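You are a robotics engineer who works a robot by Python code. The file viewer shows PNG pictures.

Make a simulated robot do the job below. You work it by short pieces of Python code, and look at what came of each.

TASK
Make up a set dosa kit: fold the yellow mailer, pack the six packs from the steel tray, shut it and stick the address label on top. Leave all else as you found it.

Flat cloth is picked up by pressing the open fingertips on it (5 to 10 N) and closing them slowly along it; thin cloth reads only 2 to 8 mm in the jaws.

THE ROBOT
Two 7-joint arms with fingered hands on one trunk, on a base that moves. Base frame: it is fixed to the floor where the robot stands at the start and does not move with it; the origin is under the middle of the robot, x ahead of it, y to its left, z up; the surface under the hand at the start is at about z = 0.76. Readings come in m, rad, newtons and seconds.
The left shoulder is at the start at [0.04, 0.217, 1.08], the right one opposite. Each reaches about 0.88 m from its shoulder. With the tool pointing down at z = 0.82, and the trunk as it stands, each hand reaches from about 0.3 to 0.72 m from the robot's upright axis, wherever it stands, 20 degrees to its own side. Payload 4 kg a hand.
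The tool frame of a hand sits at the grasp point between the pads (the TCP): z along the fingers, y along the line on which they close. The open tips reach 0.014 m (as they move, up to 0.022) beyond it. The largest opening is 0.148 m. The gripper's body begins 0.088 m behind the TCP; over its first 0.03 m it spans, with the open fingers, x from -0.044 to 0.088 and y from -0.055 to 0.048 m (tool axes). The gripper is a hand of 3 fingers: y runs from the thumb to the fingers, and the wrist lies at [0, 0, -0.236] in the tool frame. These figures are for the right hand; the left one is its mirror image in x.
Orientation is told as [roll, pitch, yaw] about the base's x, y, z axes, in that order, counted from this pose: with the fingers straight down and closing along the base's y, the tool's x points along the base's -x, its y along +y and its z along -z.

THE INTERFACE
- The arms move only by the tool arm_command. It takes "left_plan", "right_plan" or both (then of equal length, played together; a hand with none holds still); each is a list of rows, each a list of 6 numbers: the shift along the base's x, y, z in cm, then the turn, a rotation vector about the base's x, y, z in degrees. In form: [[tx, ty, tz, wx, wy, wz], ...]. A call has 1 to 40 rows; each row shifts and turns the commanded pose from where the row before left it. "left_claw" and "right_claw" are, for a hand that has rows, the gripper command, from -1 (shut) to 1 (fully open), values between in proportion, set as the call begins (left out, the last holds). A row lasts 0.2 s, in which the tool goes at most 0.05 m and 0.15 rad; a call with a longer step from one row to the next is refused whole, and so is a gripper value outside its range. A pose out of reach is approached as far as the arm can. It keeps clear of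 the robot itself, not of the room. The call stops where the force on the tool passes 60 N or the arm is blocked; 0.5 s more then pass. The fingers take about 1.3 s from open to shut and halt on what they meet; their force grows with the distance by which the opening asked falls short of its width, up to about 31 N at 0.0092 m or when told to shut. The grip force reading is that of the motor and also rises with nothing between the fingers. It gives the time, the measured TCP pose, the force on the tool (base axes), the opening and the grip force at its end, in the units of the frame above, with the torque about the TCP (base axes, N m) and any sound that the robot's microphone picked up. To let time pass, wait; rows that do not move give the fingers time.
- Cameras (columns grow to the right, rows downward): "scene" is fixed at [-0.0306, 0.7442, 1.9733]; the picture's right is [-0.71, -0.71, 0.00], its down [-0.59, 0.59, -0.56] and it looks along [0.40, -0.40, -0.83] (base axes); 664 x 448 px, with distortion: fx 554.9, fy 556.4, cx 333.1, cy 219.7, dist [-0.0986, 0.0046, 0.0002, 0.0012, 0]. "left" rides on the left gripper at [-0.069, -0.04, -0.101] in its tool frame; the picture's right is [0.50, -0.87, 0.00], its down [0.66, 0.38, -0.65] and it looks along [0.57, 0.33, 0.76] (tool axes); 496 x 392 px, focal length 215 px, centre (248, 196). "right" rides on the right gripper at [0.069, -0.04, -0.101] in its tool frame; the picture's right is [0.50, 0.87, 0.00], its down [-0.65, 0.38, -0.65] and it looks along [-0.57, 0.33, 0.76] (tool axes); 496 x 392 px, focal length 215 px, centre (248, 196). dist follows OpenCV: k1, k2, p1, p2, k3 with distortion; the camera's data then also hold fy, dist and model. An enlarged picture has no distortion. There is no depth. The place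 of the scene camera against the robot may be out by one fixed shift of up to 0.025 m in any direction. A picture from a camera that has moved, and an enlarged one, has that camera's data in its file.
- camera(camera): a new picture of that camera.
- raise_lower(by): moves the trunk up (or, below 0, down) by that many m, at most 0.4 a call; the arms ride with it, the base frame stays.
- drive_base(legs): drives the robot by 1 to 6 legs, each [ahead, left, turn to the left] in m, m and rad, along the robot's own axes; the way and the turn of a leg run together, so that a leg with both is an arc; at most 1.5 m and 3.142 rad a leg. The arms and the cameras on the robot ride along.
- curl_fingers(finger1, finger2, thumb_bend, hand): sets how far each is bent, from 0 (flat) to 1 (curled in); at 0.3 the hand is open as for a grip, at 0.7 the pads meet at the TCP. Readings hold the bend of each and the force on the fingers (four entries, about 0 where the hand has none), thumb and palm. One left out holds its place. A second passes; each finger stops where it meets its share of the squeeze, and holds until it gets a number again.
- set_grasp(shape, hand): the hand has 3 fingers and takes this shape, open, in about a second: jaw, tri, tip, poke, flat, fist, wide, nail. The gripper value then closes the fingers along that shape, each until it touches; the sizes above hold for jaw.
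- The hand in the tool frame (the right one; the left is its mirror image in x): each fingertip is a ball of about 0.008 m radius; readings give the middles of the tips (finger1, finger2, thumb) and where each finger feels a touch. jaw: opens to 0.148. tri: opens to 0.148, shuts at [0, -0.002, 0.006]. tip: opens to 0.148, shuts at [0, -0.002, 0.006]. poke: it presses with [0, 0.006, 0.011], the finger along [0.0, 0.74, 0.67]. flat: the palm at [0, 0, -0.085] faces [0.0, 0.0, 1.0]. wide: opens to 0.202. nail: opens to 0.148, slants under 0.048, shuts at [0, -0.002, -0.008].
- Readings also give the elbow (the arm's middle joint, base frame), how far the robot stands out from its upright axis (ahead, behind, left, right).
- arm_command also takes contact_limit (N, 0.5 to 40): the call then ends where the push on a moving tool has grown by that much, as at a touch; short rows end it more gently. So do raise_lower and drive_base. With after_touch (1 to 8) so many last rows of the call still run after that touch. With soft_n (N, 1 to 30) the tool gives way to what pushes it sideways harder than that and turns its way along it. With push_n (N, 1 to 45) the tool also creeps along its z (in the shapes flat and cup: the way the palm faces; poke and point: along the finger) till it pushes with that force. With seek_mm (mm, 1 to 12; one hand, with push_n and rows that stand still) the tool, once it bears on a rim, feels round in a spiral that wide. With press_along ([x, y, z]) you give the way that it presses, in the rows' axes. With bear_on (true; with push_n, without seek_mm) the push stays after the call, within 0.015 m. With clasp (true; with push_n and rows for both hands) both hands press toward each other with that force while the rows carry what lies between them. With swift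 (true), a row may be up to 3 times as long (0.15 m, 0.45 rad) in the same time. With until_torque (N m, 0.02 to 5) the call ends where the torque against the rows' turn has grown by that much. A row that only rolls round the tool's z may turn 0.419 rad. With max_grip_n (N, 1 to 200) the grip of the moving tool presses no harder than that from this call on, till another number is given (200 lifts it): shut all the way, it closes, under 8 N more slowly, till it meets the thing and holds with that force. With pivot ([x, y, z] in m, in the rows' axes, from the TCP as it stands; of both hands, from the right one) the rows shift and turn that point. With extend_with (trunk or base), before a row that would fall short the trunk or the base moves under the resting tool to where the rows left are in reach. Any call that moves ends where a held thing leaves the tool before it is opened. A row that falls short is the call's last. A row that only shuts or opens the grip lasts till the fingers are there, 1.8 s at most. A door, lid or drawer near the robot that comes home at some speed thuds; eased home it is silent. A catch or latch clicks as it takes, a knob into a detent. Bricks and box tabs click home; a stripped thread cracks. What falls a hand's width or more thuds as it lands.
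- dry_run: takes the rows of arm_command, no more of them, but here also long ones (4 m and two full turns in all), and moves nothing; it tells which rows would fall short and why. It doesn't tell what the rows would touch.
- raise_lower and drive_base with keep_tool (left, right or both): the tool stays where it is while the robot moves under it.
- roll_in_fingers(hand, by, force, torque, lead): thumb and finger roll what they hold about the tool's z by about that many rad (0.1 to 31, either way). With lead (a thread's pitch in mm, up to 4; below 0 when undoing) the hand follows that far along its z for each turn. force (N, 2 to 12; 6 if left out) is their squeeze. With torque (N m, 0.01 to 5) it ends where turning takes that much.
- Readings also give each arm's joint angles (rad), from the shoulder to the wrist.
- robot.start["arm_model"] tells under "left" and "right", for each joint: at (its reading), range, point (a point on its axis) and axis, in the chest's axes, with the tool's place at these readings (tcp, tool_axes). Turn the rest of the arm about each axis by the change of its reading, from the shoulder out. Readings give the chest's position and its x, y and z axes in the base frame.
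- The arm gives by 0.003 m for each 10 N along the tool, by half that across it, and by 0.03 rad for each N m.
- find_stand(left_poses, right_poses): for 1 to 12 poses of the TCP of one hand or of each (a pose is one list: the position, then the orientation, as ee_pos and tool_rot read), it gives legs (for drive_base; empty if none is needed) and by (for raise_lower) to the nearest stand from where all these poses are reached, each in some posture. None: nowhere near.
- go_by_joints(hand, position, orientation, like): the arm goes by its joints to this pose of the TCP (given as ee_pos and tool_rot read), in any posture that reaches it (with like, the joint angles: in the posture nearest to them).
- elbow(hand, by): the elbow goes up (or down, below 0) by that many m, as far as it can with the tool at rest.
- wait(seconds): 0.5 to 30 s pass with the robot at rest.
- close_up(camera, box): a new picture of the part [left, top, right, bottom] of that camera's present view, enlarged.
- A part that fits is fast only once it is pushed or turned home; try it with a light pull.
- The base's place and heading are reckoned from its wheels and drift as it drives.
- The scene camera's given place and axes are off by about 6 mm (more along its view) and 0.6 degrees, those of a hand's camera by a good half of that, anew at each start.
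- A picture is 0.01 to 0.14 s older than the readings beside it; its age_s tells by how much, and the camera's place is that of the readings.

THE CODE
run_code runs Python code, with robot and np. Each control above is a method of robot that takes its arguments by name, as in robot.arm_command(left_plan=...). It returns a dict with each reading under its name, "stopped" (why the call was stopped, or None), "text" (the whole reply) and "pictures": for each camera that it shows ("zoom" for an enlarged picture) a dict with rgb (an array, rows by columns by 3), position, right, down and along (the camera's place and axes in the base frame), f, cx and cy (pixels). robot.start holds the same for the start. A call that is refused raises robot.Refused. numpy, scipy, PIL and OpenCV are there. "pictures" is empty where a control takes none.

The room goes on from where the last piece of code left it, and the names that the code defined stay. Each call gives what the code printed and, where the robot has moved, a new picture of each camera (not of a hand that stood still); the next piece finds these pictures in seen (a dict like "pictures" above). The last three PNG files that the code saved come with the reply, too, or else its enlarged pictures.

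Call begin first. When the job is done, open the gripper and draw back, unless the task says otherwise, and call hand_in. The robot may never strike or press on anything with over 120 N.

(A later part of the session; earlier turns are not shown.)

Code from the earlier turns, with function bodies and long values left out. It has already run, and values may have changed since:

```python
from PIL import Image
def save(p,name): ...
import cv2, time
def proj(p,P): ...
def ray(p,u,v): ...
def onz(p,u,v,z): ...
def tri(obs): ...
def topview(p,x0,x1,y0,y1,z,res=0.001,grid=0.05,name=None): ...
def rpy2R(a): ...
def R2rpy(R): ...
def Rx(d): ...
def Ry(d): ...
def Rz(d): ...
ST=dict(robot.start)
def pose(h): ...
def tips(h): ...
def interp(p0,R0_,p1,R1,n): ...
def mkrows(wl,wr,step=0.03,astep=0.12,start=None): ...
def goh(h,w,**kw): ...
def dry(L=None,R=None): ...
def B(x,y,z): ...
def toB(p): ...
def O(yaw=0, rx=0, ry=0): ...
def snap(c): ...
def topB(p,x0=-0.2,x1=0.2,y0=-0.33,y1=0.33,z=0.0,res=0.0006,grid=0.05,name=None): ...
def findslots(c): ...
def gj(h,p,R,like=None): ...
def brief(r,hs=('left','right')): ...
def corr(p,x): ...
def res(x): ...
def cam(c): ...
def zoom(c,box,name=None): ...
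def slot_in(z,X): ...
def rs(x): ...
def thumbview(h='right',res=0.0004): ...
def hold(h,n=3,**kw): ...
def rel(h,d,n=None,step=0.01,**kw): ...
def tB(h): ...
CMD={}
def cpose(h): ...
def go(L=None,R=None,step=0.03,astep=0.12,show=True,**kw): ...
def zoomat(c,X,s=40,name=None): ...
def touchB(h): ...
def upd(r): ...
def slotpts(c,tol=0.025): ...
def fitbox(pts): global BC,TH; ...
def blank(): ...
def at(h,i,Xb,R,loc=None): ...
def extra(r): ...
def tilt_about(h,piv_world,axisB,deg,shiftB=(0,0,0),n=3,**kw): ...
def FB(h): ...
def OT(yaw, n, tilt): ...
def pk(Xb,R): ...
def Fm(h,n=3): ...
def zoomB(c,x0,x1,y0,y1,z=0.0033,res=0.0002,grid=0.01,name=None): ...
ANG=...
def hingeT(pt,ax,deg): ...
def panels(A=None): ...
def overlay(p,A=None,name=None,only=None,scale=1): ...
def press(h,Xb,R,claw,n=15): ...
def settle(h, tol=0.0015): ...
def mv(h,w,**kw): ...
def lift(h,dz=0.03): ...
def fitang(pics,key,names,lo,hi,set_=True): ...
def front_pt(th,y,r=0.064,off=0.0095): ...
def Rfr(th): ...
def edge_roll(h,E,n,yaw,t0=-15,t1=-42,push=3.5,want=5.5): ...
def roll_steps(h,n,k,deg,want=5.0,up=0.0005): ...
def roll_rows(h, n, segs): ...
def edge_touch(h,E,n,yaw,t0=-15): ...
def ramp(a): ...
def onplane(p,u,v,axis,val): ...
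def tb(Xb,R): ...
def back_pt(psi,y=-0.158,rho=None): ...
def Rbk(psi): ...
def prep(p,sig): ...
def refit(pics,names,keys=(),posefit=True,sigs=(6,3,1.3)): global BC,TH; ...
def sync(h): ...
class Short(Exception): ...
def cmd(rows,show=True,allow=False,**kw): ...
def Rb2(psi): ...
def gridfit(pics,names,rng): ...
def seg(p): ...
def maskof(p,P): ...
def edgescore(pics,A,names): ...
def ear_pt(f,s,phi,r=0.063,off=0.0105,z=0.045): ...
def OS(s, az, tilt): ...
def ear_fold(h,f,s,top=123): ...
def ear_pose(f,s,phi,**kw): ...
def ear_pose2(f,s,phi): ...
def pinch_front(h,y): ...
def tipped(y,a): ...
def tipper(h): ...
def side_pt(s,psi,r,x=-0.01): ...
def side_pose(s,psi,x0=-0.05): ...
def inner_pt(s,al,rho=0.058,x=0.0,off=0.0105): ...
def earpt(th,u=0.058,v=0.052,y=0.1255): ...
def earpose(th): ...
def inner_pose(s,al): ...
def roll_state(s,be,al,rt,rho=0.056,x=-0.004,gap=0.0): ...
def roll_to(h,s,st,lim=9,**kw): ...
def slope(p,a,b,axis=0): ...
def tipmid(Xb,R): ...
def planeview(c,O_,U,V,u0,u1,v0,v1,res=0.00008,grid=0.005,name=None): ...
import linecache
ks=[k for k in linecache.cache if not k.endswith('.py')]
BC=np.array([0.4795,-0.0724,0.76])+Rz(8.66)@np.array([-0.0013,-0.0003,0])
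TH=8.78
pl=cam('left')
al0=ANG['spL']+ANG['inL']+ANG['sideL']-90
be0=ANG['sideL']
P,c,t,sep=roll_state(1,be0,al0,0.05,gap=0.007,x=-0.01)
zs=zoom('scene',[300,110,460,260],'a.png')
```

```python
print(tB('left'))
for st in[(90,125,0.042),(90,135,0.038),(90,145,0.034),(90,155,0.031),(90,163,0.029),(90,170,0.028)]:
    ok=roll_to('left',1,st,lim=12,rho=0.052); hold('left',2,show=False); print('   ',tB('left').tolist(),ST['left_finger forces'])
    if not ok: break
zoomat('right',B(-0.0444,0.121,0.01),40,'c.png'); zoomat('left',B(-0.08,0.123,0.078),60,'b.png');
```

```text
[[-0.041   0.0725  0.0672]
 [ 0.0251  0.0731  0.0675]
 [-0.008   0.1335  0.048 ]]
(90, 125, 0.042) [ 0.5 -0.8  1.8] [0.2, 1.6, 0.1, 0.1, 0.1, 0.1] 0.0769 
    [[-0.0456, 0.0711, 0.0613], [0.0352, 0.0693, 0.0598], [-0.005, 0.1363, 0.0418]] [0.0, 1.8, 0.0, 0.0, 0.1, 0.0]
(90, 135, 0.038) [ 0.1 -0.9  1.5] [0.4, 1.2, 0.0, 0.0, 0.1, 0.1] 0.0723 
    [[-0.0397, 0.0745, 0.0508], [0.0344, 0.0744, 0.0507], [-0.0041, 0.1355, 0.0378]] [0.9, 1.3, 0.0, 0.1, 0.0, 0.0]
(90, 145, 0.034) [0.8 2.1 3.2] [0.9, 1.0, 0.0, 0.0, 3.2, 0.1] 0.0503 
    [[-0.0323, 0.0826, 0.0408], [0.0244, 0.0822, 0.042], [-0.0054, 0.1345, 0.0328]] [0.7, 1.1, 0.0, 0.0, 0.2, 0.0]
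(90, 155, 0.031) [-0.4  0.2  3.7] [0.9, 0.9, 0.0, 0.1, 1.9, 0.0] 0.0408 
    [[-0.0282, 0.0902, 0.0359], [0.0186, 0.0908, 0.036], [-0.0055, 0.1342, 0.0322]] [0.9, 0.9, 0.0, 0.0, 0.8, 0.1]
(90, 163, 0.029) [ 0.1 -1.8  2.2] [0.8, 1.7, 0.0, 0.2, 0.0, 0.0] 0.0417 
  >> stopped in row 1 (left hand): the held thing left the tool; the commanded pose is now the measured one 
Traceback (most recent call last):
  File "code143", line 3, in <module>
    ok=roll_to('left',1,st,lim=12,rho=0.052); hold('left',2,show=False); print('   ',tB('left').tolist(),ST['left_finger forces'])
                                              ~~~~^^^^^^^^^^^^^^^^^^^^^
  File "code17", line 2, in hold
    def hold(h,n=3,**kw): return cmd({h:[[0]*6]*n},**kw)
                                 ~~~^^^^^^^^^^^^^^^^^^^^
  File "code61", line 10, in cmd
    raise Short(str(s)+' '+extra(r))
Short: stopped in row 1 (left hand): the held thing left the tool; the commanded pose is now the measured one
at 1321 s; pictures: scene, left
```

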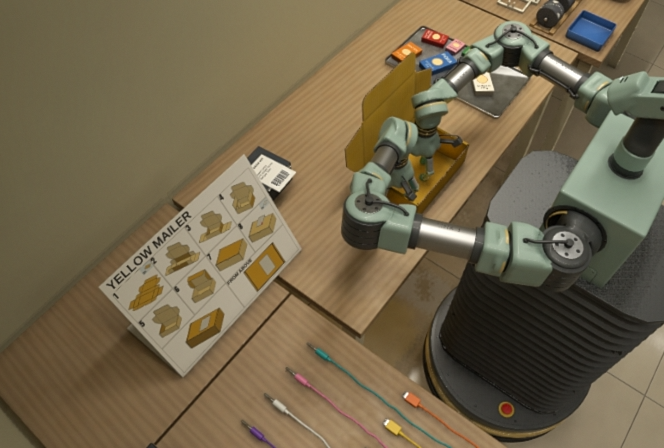

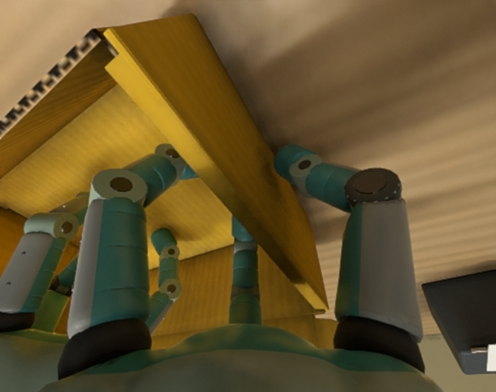

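```python
print(tB('left').tolist(),ST['left_finger forces'],touchB('left'),FB('left'),FB('right'))
ANG.update(sideL=90,spL=75,inL=85)
pr=cam('right'); pl=cam('left'); overlay(pl,None,'a.png',scale=1.6)
zoomat('right',B(-0.0444,0.115,0.01),40,'c.png'); zoomat('left',B(-0.08,0.123,0.078),60,'b.png');
```

```text
[[-0.0298, 0.0932, 0.0313], [0.0231, 0.0925, 0.0311], [-0.0029, 0.1365, 0.0299]] [0.6, 1.2, 0.1, 0.1, 0.0, 0.0] [array([-0.0293,  0.0999,  0.028 ]), array([0.023 , 0.0989, 0.0272]), None] [-0.1609 -2.0962 -0.2   ] [-0.5084 -0.8435 20.    ]
at 1321 s; pictures: a.png, c.png, b.png
```

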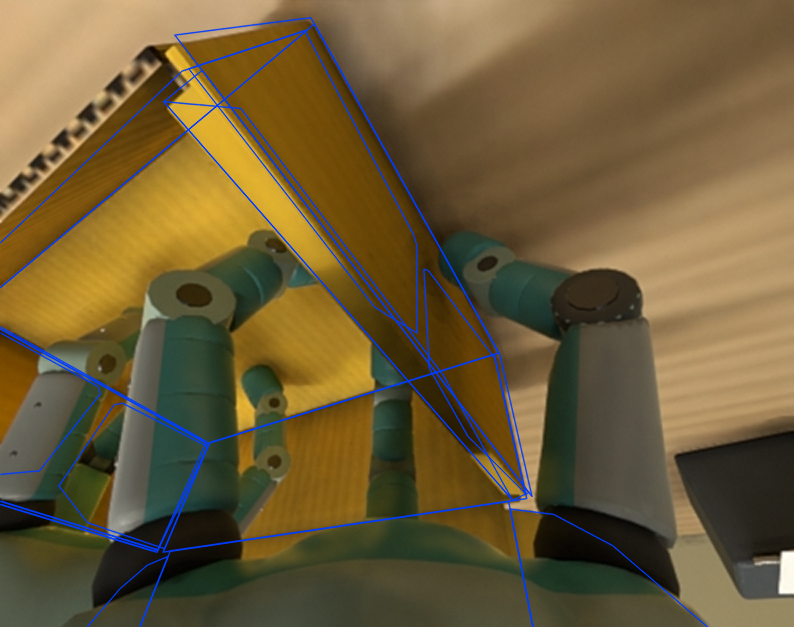

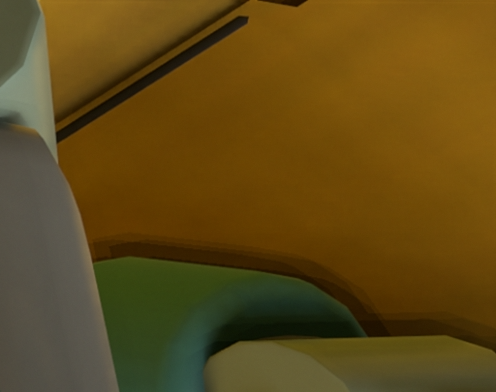

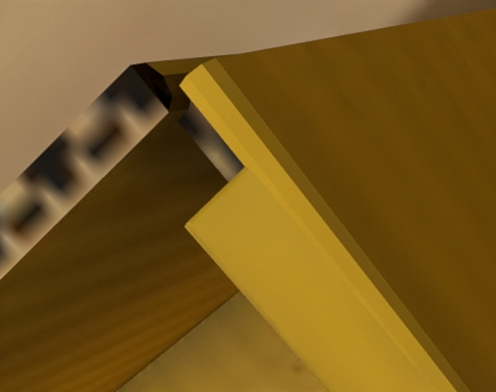

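```python
h='left'; sync(h)
goh(h,(B(0,0.1185,0.033),O(180)),step=0.003,show=False,allow=True,left_claw=-0.62,max_grip_n=4); print(FB(h),tB(h).tolist())
for g,c in ((4,-0.78),(7,-1),(11,-1),(15,-1)):
    r=hold(h,4,show=False,left_claw=c,max_grip_n=g,allow=True); print(g,np.round(FB(h),1),tB(h).tolist(),ST['left_finger forces'],ST['left_grip_width'])
    if g==7: zoomat('right',B(-0.0444,0.121,0.004),30,'a.png')
zoomat('right',B(-0.0444,0.121,0.004),30,'c.png'); zoomat('left',B(-0.08,0.123,0.078),60,'b.png');
```

```text
[ -0.6805 -11.1012   3.4   ] [[-0.0191, 0.0951, 0.0294], [0.0217, 0.0952, 0.0311], [0.0017, 0.1347, 0.0327]]
4 [ -0.9 -11.5   4.7] [[-0.0191, 0.0952, 0.0295], [0.0217, 0.0954, 0.0312], [0.0017, 0.1348, 0.0326]] [6.6, 6.3, 0.0, 0.1, 0.5, 0.0] 0.0335
7 [ -0.5 -10.9   4.2] [[-0.0182, 0.0948, 0.0316], [0.0197, 0.0952, 0.0315], [0.0021, 0.1332, 0.0321]] [7.6, 7.5, 0.0, 0.0, 3.4, 0.0] 0.032
11 [ 0.3 -9.8  3.9] [[-0.0124, 0.0964, 0.0317], [0.016, 0.0964, 0.0306], [0.002, 0.1332, 0.0322]] [8.9, 9.2, 0.1, 0.1, 6.9, 0.0] 0.0298
15 [-0.7 -8.5  2.9] [[-0.0091, 0.1011, 0.0342], [0.0093, 0.1006, 0.034], [-0.0, 0.1333, 0.0321]] [9.8, 9.7, 0.1, 0.1, 10.6, 0.0] 0.0262
at 1328 s; pictures: scene, left, a.png, c.png, b.png
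```

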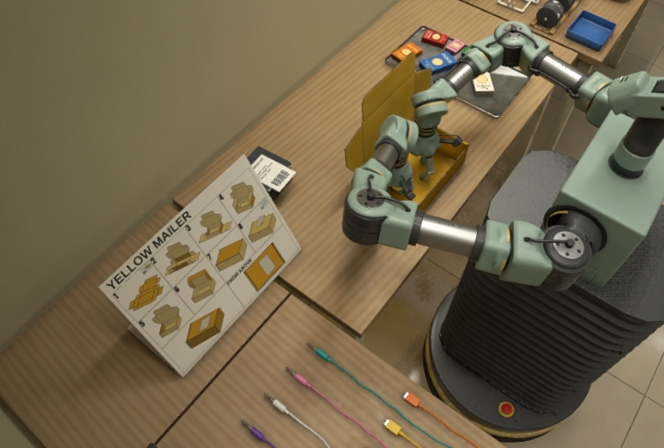

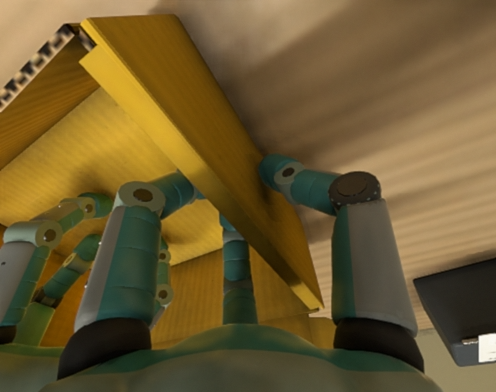

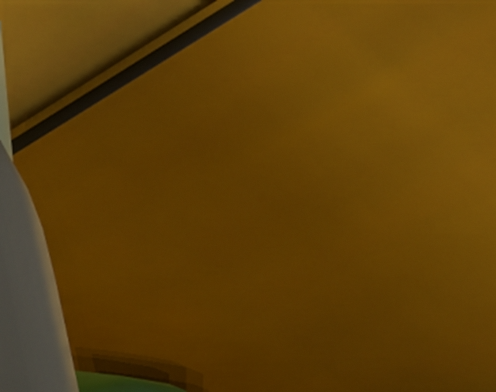

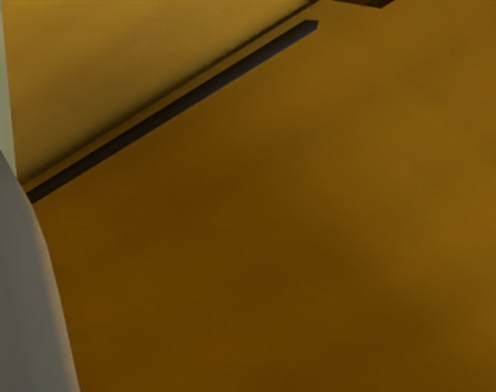

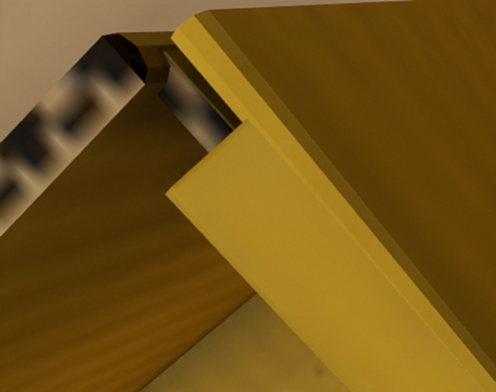

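```python
print(touchB('left'),FB('right'),tB('right').tolist())
r=hold(h,3,show=False,left_claw=-1,max_grip_n=6,allow=True)
rel(h,[0,-0.003,0],step=0.0015,show=False,allow=True); print(np.round(FB(h),1),tB(h).tolist(),ST['left_finger forces'])
pr=cam('right'); overlay(pr,None,'a.png',scale=1.8,only=['floor','inL'])
zoom('right',[395,160,496,300],'b.png'); zoom('right',[300,230,390,320],'c.png');
```

```text
[array([-0.0092,  0.1053,  0.0271]), array([0.0094, 0.1054, 0.0277]), array([0.0008, 0.1277, 0.0323])] [ 0.4462  1.9598 20.3   ] [[-0.0254, -0.011, 0.0121], [0.029, -0.0104, 0.0118], [0.0033, -0.0559, 0.012]]
[ 1.4 -5.3  3.8] [[-0.0087, 0.1001, 0.0336], [0.0097, 0.0997, 0.0334], [0.0008, 0.1326, 0.031]] [5.3, 5.6, 0.1, 0.0, 6.2, 0.0]
at 1330 s; pictures: scene, a.png, b.png, c.png
```

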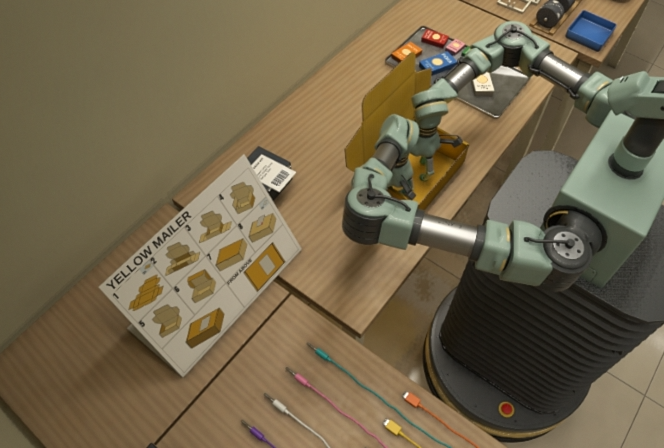

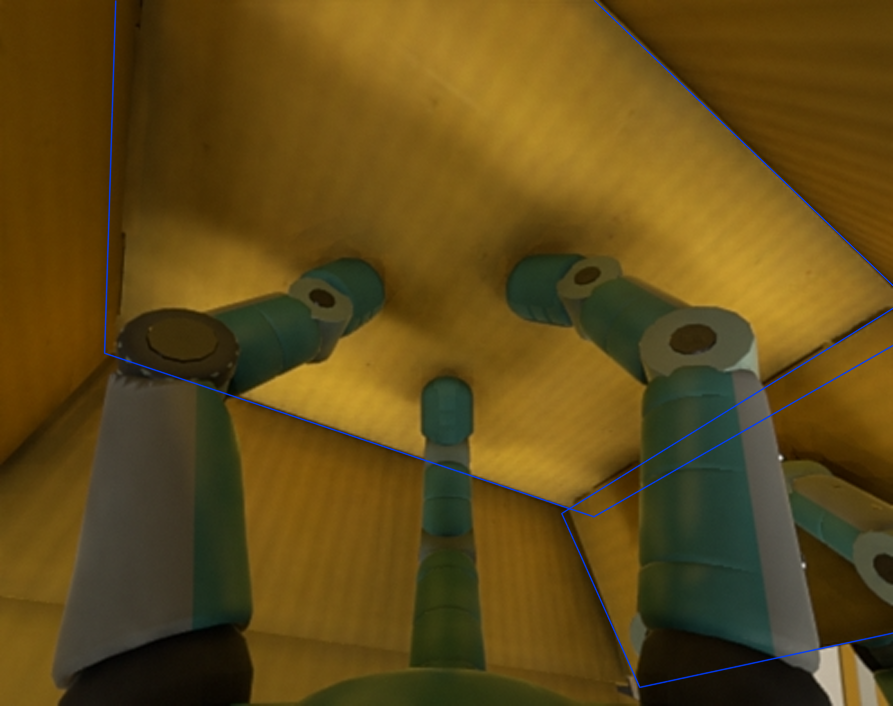

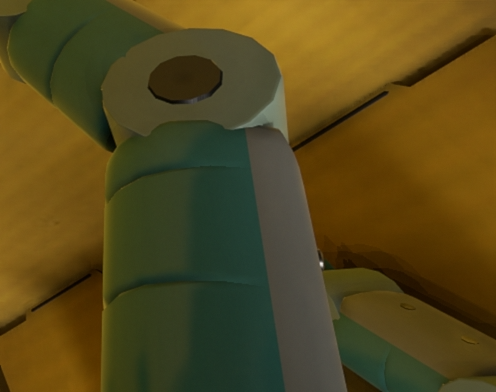

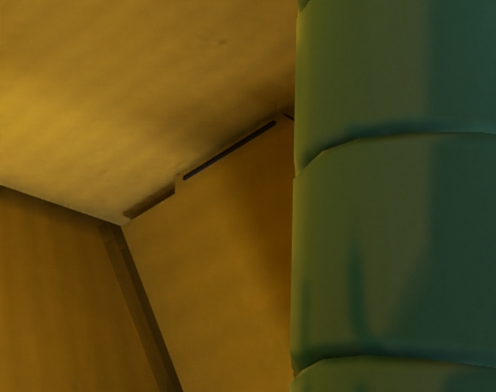

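```python
r=rel(h,[0,0.003,0.003],n=4,show=False,allow=True,left_claw=-1,max_grip_n=16); print(np.round(FB(h),1),tB(h).tolist(),ST['left_finger forces'],ST['left_grip_width'])
for g in (22,28):
    if tB(h)[2,1]-tB(h)[0,1]<0.0225: break
    r=rel(h,[0,0.001,0.001],n=4,show=False,left_claw=-1,max_grip_n=g,allow=True); print(g,np.round(FB(h),1),tB(h).tolist(),ST['left_finger forces'],ST['left_grip_width'])
print(touchB('left'),FB('right'))
zoom('right',[395,160,496,300],'b.png'); zoom('right',[300,230,390,320],'c.png');
```

```text
[ 3.3 -7.1 -2.7] [[-0.0063, 0.1038, 0.0337], [0.0064, 0.1048, 0.0335], [-0.0006, 0.1335, 0.0306]] [11.0, 11.2, 0.0, 0.0, 11.8, 0.0] 0.0204
22 [ 1.9 -3.2 -6.6] [[-0.0035, 0.1115, 0.0336], [0.0064, 0.1116, 0.034], [0.0003, 0.1313, 0.0325]] [0.1, 0.0, 0.0, 0.0, 16.8, 0.0] 0.0167
[None, None, array([0.0003, 0.1264, 0.0329])] [-0.1241  0.6202 19.3   ]
at 1333 s; pictures: scene, left, b.png, c.png
```

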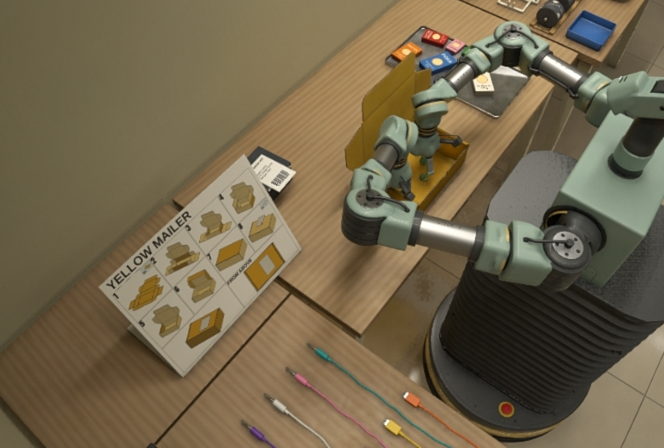

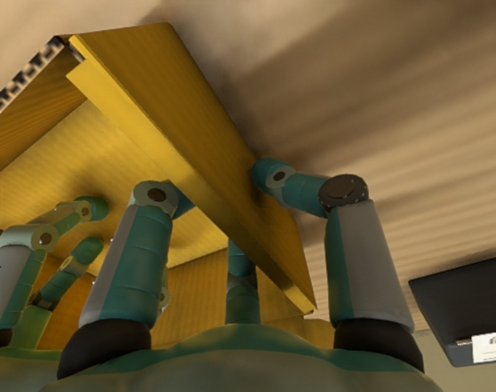

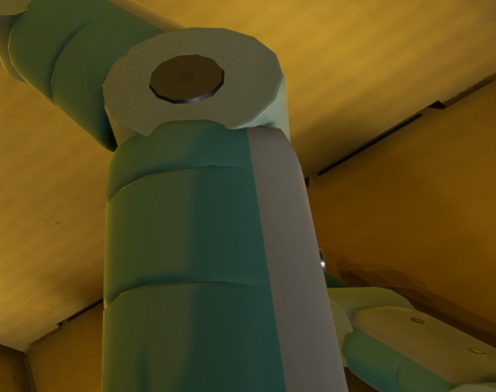

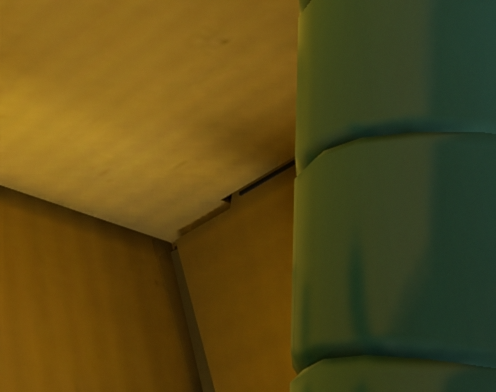

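```python
for k in range(3):
    r=rel(h,[0,0.0003,-0.0025],n=2,show=False,allow=True); print(np.round(FB(h),1),tB(h).tolist(),ST['left_grip_width'])
zoomat('right',B(-0.05,0.121,0.003),25,'a.png')
for c in (-0.8,-0.7,-0.55,-0.35):
    r=hold(h,3,show=False,left_claw=c,allow=True); print(c,np.round(FB(h),1),tB(h).tolist(),ST['left_finger forces'],ST['left_grip_width'])
sync(h); goh(h,(B(0,0.1195,0.125),O(180)),step=0.015,show=False)
zoomat('right',B(-0.05,0.121,0.003),25,'b.png'); zoom('right',[300,230,390,320],'c.png');
```

```text
[-0.3 -2.   0.5] [[-0.0033, 0.1114, 0.0333], [0.0066, 0.1114, 0.0337], [0.0005, 0.1312, 0.0322]] 0.0167
[-0.9 -2.5  1.7] [[-0.0042, 0.1126, 0.0325], [0.0057, 0.1126, 0.0329], [-0.0003, 0.1324, 0.0314]] 0.0168
[-2.8 -1.7  7.3] [[-0.0039, 0.1126, 0.0321], [0.006, 0.1127, 0.0325], [-0.0001, 0.1324, 0.031]] 0.0168
  >> None heard: click, click
-0.8 [-1.1 -1.9  2.5] [[-0.0067, 0.1107, 0.0328], [0.0075, 0.1099, 0.0331], [0.0004, 0.1332, 0.0306]] [3.8, 3.9, 0.1, 0.0, 3.3, 0.1] 0.0155
-0.7 [-0.8 -0.7  0.4] [[-0.011, 0.1103, 0.0316], [0.008, 0.1092, 0.0312], [-0.0007, 0.136, 0.0298]] [0.1, 0.2, 0.1, 0.0, 0.0, 0.0] 0.0209
  >> None heard: click, click
-0.55 [-0.7  0.1 -0.7] [[-0.0218, 0.1072, 0.0277], [0.0212, 0.1073, 0.0307], [-0.0009, 0.1433, 0.0281]] [0.1, 0.1, 0.0, 0.0, 0.0, 0.1] 0.0335
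-0.35 [1.  0.1 0.2] [[-0.0293, 0.1029, 0.0279], [0.0275, 0.1028, 0.0293], [-0.0001, 0.1513, 0.028]] [0.1, 0.1, 0.0, 0.0, 0.1, 0.0] 0.0482
at 1343 s; pictures: scene, left, a.png, b.png, c.png
```

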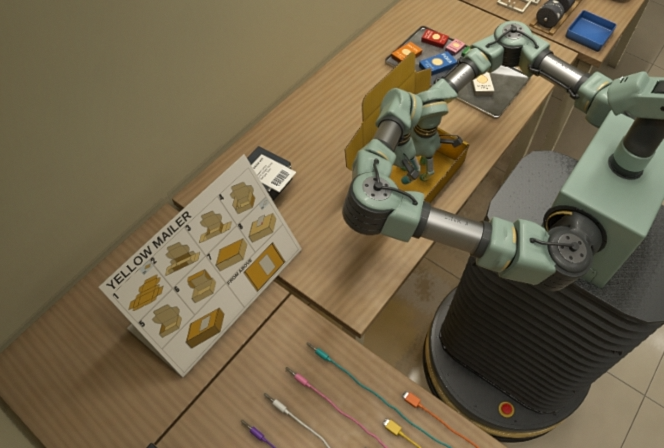

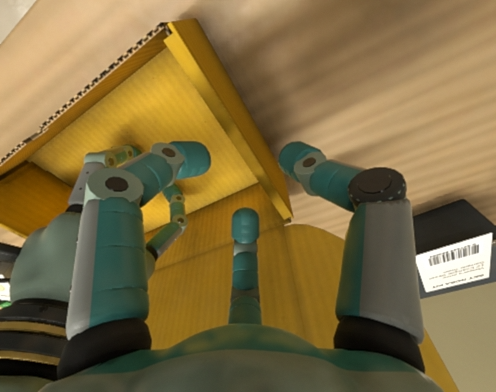

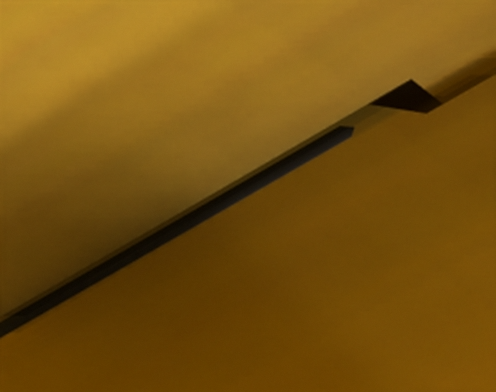

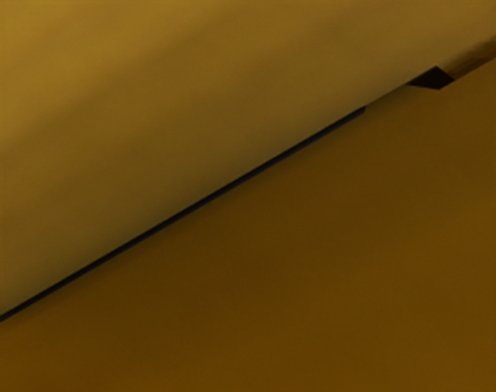

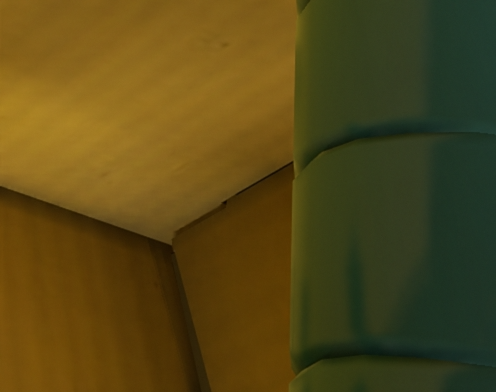

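```python
lift('right',0.03); mv('right',(B(-0.01,-0.06,0.125),O(0)),right_claw=-0.3)
mv('left',(B(-0.02,0.10,0.125),O(180)))
ANG.update(sideL=90,spL=90,inL=90,back=88)
zs=zoom('scene',[290,45,520,275]); pr=cam('right'); pl=cam('left')
refit([pr,pl],['front','back','lid','sideL','sideR','inL','inR','floor'],keys=('back','front','sideL','sideR'),sigs=(3,1.3))
overlay(pr,None,'a.png',scale=1.6)
a=planeview('left',(0,-0.1197,0),(1,0,0),(0,0,1),-0.075,0.075,-0.004,0.012,res=0.00015)
b=planeview('right',(0,0.1197,0),(1,0,0),(0,0,1),-0.075,0.075,-0.004,0.012,res=0.00015)
Image.fromarray(np.vstack([a,b])).save('b.png'); overlay(pl,None,'c.png',scale=1.6);
```

```text
refit shift mm [-2.9 -2.8] dth -0.54 {'back': np.float64(86.5), 'front': np.float64(90.3), 'sideL': np.float64(89.2), 'sideR': np.float64(89.5)}
at 1352 s; pictures: scene, right, left, a.png, b.png, c.png
```

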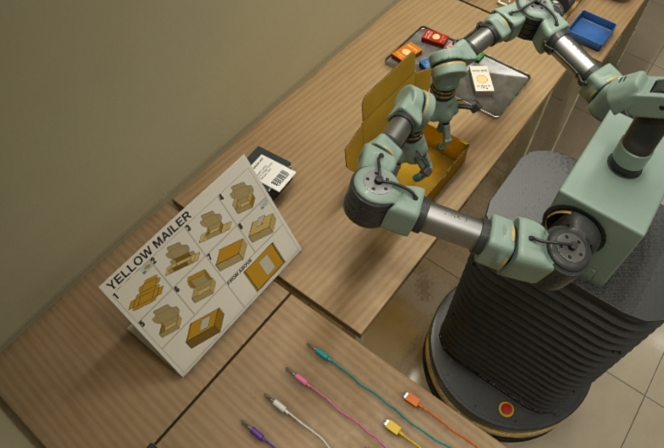

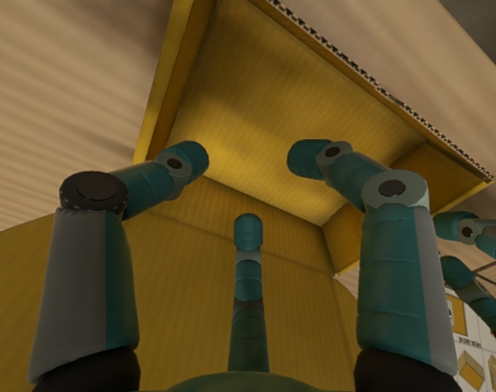

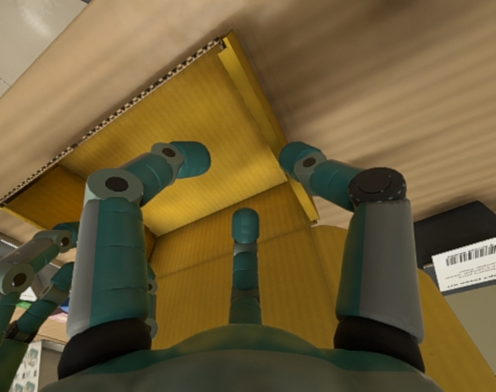

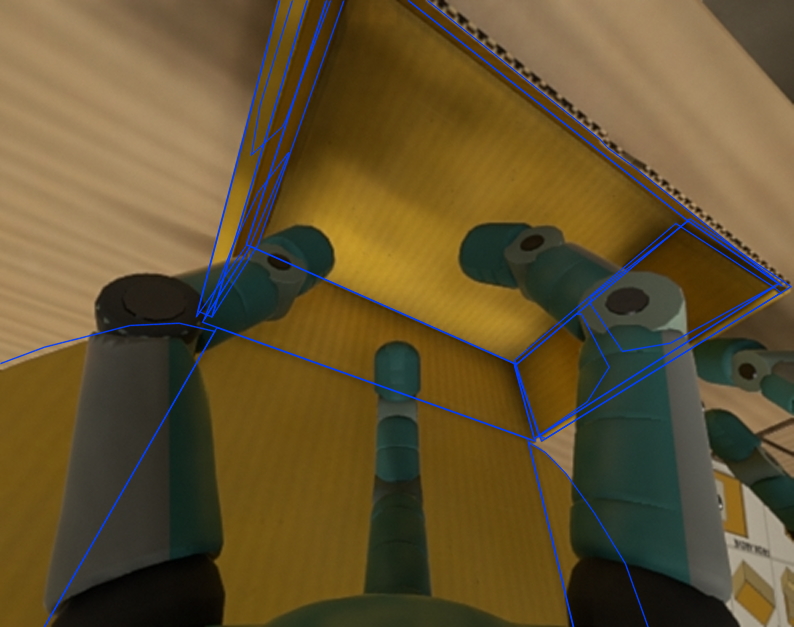

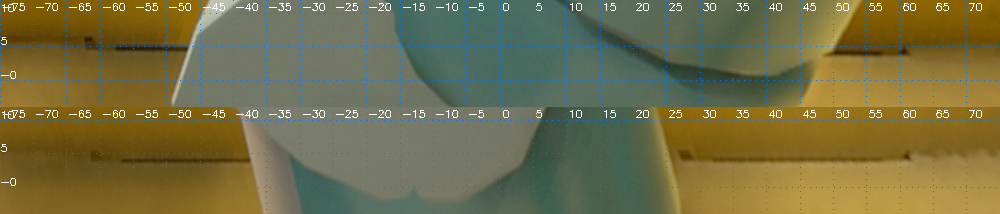

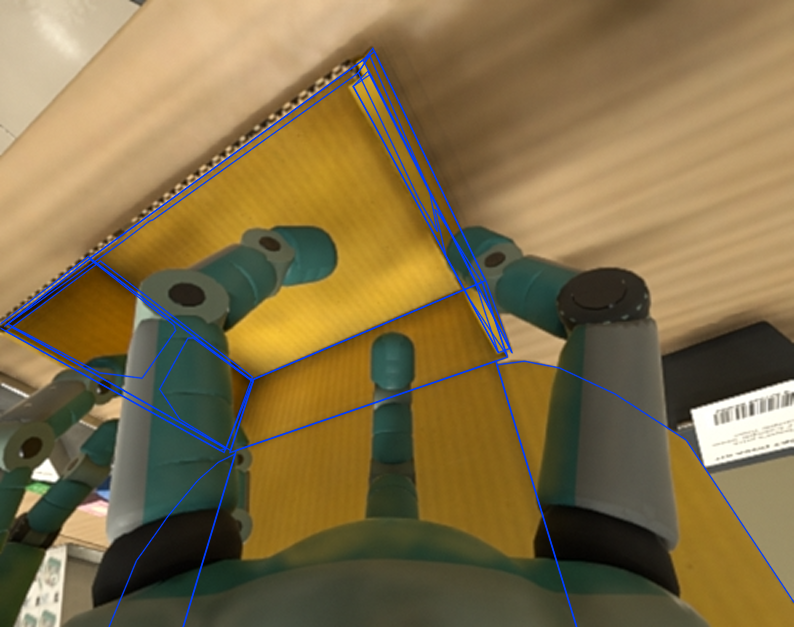

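```python
h='right'
mv(h,(B(0.0,-0.138,0.112),O(0)),right_claw=-0.3,max_grip_n=25); t=tB(h); print(t.tolist())
dy=-0.1228-t[:2,1].mean(); mv(h,(cpose(h)[0]+Rz(TH)@np.array([0,dy,-0.006]),O(0))); print(tB(h).tolist())
rel(h,[0,0,-0.014],step=0.001,contact_limit=3,show=False); print(tB(h).tolist(),np.round(Fm(h),1),touchB(h))
for n in (8,14,20):
    hold(h,5,push_n=n,show=False); print(n,tB(h).tolist(),np.round(FB(h),1),touchB(h))
    if tB(h)[:2,1].mean()>-0.1195: break
```

```text
[[-0.0278, -0.1213, 0.1068], [0.0298, -0.121, 0.1067], [0.0011, -0.1723, 0.1071]]
[[-0.0276, -0.122, 0.0997], [0.03, -0.1217, 0.0996], [0.0013, -0.173, 0.1]]
  >> None heard: click, click
[[-0.0266, -0.1239, 0.0916], [0.031, -0.1237, 0.0916], [0.0022, -0.1749, 0.0919]] [ 0.6 -0.2  1.1] [None, array([ 0.0305, -0.1235,  0.0822]), None]
8 [[-0.0299, -0.1239, 0.0914], [0.0285, -0.1243, 0.0924], [0.0004, -0.1746, 0.0925]] [-0.7  0.1  7.9] [array([-0.0298, -0.1233,  0.0824]), array([ 0.027 , -0.1229,  0.083 ]), None]
14 [[-0.0299, -0.1238, 0.0911], [0.0285, -0.1231, 0.0917], [0.0003, -0.1745, 0.0921]] [-1.3 -0.1 14.8] [array([-0.0292, -0.1235,  0.0826]), array([ 0.0274, -0.1218,  0.0822]), None]
20 [[-0.0307, -0.1206, 0.0914], [0.0281, -0.1206, 0.0905], [-0.0001, -0.172, 0.0903]] [-1.7 -0.5 20.5] [array([-0.0306, -0.1219,  0.0807]), array([ 0.0272, -0.1215,  0.0811]), None]
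at 1363 s; pictures: scene, right
```

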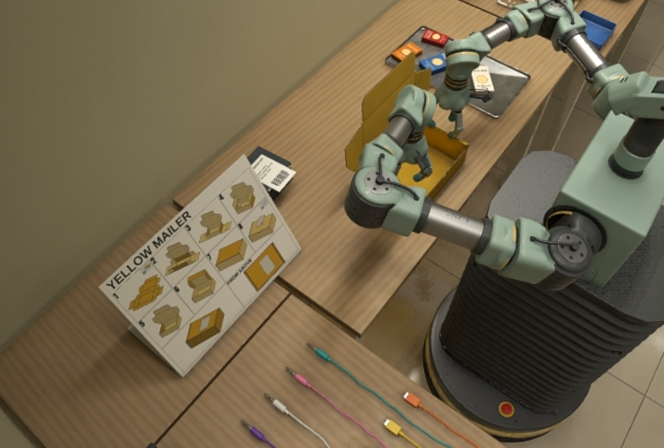

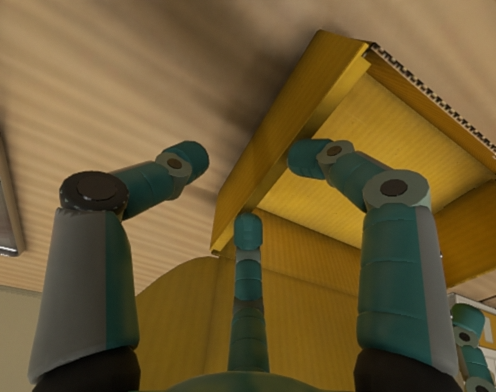

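```python
for k in range(14):
    r=upd(robot.wait(seconds=2 if k<3 else 8)); t=tB(h); 
    if k%2==0 or extra(r): print(k,extra(r),np.round(FB(h),1),t[:2].tolist())
    if t[:2,1].mean()>-0.1185 or t[:2,2].min()<0.0875: print('slipping',t.tolist()); break
```

```text
0  [-1.4 -0.1 19.4] [[-0.0303, -0.1207, 0.0898], [0.0291, -0.1213, 0.0898]]
2  [-0.5 -1.  21.7] [[-0.0287, -0.1221, 0.0909], [0.0307, -0.1224, 0.0902]]
4  [-0.7 -1.2 19.5] [[-0.028, -0.1227, 0.0907], [0.0308, -0.122, 0.0901]]
6  [ 0.2 -1.3 20.6] [[-0.0277, -0.1226, 0.0911], [0.0309, -0.1224, 0.0907]]
8  [-0.7 -0.4 19.6] [[-0.0271, -0.1219, 0.0916], [0.0302, -0.1218, 0.0907]]
10  [ 1.1 -0.9 20.5] [[-0.0288, -0.122, 0.0892], [0.03, -0.1214, 0.089]]
12  [-0.3 -0.1 20.7] [[-0.028, -0.1227, 0.0885], [0.0301, -0.1221, 0.0894]]
at 1457 s; pictures: scene
```

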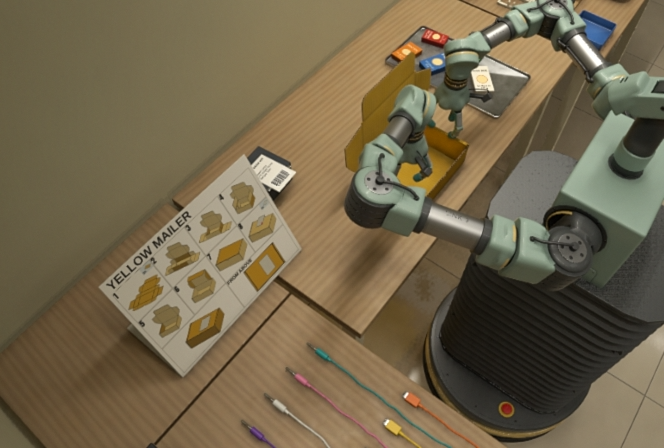

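```python
lift('right',0.012); upd(robot.wait(seconds=3))
def spine_touch(h,s):
    R=O(0 if s<0 else 180)
    mv(h,(B(0.0,s*0.139,0.106),R),**{h+'_claw':-0.3},max_grip_n=25); t=tB(h)
    dy=s*0.1232-t[:2,1].mean(); mv(h,(cpose(h)[0]+Rz(TH)@np.array([0,dy,-0.002]),R))
    rel(h,[0,0,-0.014],step=0.001,contact_limit=3,show=False); print(h,tB(h)[:2].tolist(),np.round(Fm(h),1),touchB(h))
    for n in (8,16):
        hold(h,5,push_n=n,show=False); print(n,tB(h)[:2].tolist(),np.round(FB(h),1))
spine_touch('right',-1)
mv('left',(B(0.0,0.139,0.125),O(180)))
spine_touch('left',1)
```

```text
right [[-0.029, -0.1241, 0.0897], [0.0296, -0.125, 0.0899]] [-1.2 -0.8  2. ] [array([-0.0267, -0.1232,  0.081 ]), None, None]
8 [[-0.0306, -0.1244, 0.0912], [0.0269, -0.1242, 0.0911]] [-0.  -0.1  9.6]
16 [[-0.0304, -0.1236, 0.0905], [0.0287, -0.1242, 0.0901]] [-1.1 -0.4 18.2]
left [[-0.0283, 0.1249, 0.0907], [0.0301, 0.1255, 0.0908]] [-0.4  0.6  1.3] [None, array([0.0295, 0.1216, 0.0835]), None]
8 [[-0.0285, 0.1244, 0.0901], [0.0313, 0.1239, 0.09]] [-0.3 -0.2  7.5]
16 [[-0.0293, 0.1241, 0.09], [0.0299, 0.124, 0.0899]] [-1.9 -0.2 15.4]
at 1490 s; pictures: scene, right, left
```

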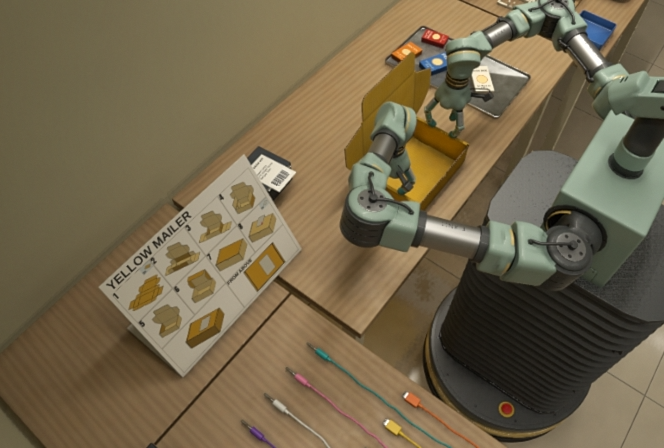

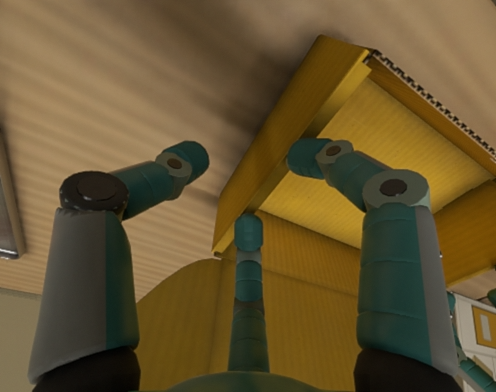

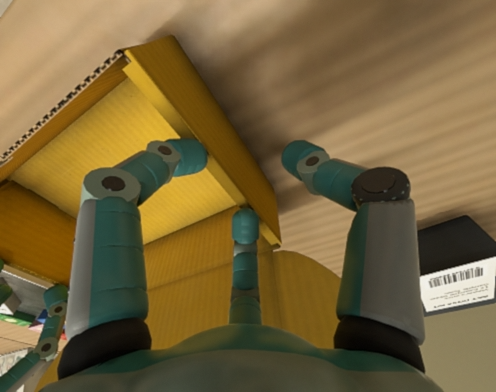

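```python
for k in range(8):
    r=upd(robot.wait(seconds=8)); tl,tr=tB('left'),tB('right')
    if extra(r) or min(tl[:2,2].min(),tr[:2,2].min())<0.087: print(extra(r),tl,tr); break
print(tl[:2].tolist(),tr[:2].tolist())
lift('right',0.03); lift('left',0.03)
mv('left',(B(-0.10,0.25,0.2),O(180)))
mv('right',(B(-0.06,-0.22,0.2),O(0)))
zs=zoom('scene',[290,45,520,275]); pl=cam('left'); pr=cam('right')
refit([zs,pl,pr],['front','back','lid','sideL','sideR','inL','inR','floor','wingL','wingR','tuck'],keys=('back','lid'),sigs=(3,1.3)); overlay(zs,None,'a.png',scale=1.2)
zoom('scene',[375,15,545,130],'b.png'); print(BC, TH)
```

```text
[[-0.0279, 0.1234, 0.09], [0.0316, 0.1241, 0.0897]] [[-0.0317, -0.1245, 0.0909], [0.0287, -0.1237, 0.0913]]
refit shift mm [0.3 0.5] dth 0.52 {'back': np.float64(85.9), 'lid': np.float64(-1.1)}
[ 0.488  -0.0813  0.76  ] 7.091227287923014
at 1562 s; pictures: scene, right, left, a.png, b.png
```

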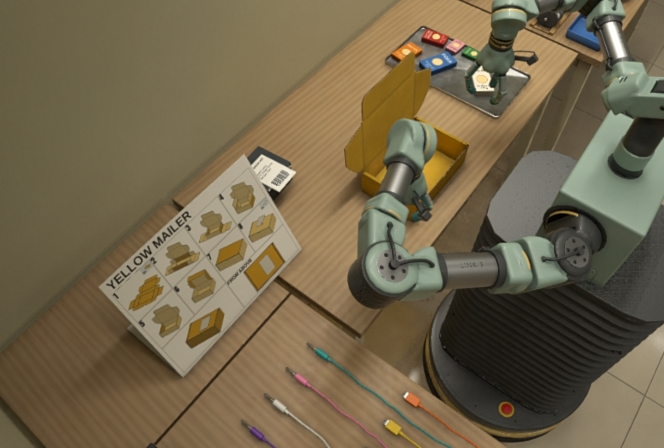

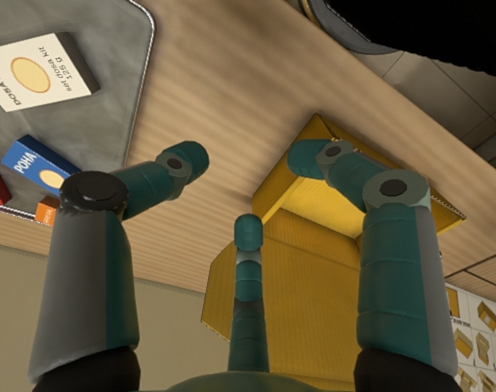

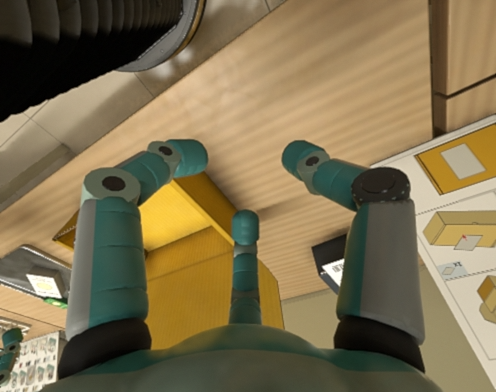

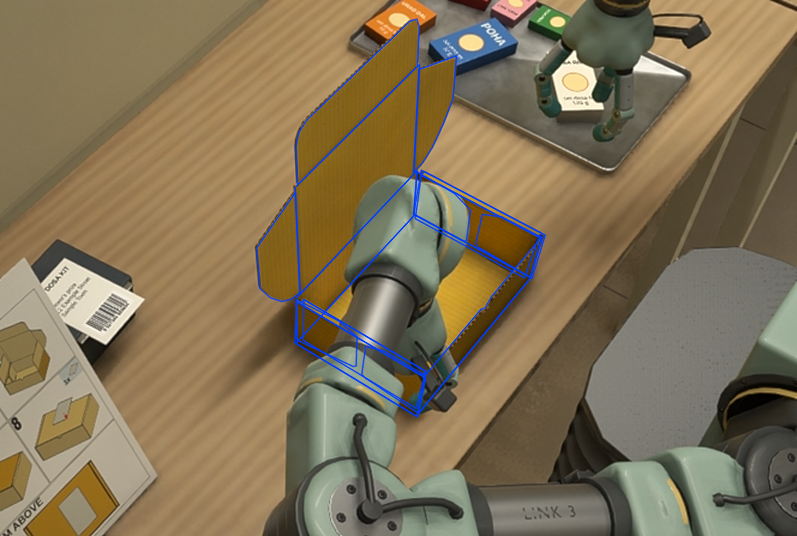

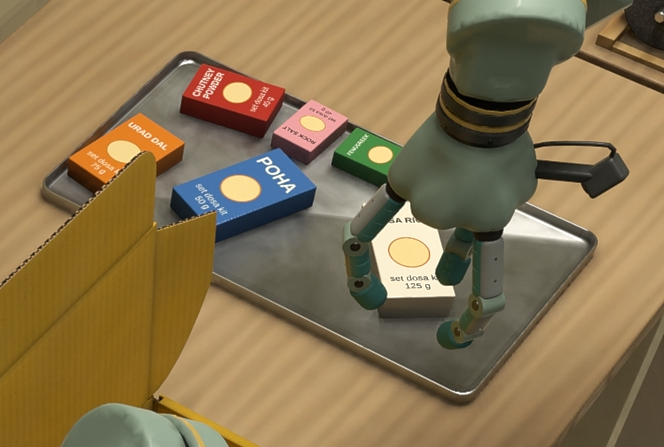

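```python
print(ST['stands out'], ST['robot x, y, heading'] if 'robot x, y, heading' in ST else [k for k in ST.keys()])
ps=cam('scene'); im=ps['rgb'].copy()
rb=np.array([0.0233,-0.1245]); hd=7.5
for z,r,col in[(0.1,0.276,(255,0,0)),(0.25,0.276,(255,128,0)),(0.76,0.276,(0,255,0)),(0.76,0.30,(0,128,255))]:
    P=np.array([[rb[0]+r*np.cos(a),rb[1]+r*np.sin(a),z] for a in np.linspace(0,2*np.pi,100)])
    cv2.polylines(im,[np.round(proj(ps,P)).astype(np.int32)],False,col,1)
Image.fromarray(cv2.resize(im[80:,350:],None,fx=2.6,fy=2.6,interpolation=cv2.INTER_CUBIC)).save('a.png')
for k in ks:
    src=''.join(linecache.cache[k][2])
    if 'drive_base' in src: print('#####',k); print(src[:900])
```

```text
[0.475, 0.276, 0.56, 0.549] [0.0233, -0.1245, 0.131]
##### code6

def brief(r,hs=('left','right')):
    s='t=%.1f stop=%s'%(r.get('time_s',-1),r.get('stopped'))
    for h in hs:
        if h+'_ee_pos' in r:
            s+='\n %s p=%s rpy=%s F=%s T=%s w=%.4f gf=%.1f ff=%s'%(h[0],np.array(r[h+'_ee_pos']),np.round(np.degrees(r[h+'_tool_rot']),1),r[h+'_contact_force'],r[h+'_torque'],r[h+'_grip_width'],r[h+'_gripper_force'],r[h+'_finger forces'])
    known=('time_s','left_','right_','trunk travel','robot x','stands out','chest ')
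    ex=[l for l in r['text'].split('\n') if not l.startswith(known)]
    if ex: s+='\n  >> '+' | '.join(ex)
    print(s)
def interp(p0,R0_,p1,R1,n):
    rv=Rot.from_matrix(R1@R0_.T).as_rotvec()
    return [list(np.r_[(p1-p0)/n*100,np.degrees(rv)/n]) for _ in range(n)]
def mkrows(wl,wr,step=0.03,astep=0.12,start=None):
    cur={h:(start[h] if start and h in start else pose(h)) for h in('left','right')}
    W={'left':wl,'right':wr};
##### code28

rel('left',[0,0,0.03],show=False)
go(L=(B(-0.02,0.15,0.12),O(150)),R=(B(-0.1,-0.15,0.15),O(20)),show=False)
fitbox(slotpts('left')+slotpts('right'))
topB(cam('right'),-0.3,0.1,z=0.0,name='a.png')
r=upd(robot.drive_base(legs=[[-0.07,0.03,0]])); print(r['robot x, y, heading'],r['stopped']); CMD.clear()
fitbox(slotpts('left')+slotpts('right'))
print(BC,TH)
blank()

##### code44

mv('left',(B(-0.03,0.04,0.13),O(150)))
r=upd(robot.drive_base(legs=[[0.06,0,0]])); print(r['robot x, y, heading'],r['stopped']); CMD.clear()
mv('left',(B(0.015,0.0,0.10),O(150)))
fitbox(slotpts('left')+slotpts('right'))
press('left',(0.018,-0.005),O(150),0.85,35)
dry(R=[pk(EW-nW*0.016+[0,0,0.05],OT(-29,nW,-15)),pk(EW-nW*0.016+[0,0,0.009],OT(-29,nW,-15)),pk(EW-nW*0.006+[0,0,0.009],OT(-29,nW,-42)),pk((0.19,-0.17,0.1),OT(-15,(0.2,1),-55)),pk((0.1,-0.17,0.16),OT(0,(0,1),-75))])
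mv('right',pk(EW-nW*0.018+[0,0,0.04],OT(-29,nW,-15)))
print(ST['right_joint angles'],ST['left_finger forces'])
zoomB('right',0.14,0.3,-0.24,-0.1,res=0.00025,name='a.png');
at 1562 s; pictures: a.png
```

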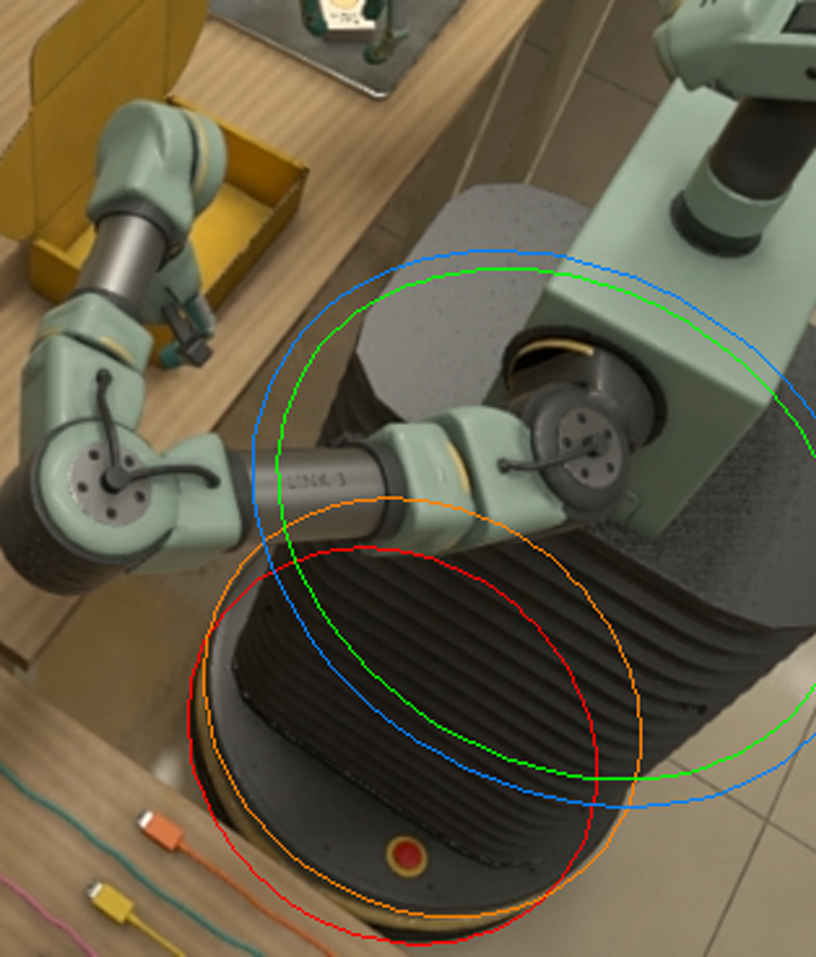

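```python
def RB(x,y,z):
    bx,by,hd=ST['robot x, y, heading']; return np.array([bx,by,0])+Rz(np.degrees(hd))@np.array([x,y,z])
go(L=(RB(0.30,0.30,1.0),O(180)),R=(RB(0.33,-0.40,0.99),O(-20)),show=False)
print(ST['left_elbow'],ST['right_elbow'],ST['stands out'])
r=upd(robot.drive_base(legs=[[-0.004,-0.26,0]])); print(r['robot x, y, heading'],r['stopped'],extra(r)); CMD.clear()
if not r['stopped']:
    r=upd(robot.drive_base(legs=[[0,0,np.radians(40)]])); print(r['robot x, y, heading'],r['stopped'],extra(r)); CMD.clear()
print(pose('right')[0],pose('left')[0])
```

```text
[0.1227, 0.4333, 1.1762] [0.2192, -0.6725, 1.1388] [0.408, 0.276, 0.609, 0.637]
[0.0464, -0.3828, 0.129] None 
[0.0507, -0.3836, 0.826] None 
[ 0.5679 -0.4048  0.9864] [0.0323 0.0421 0.9994]
at 1568 s; pictures: scene, right, left
```

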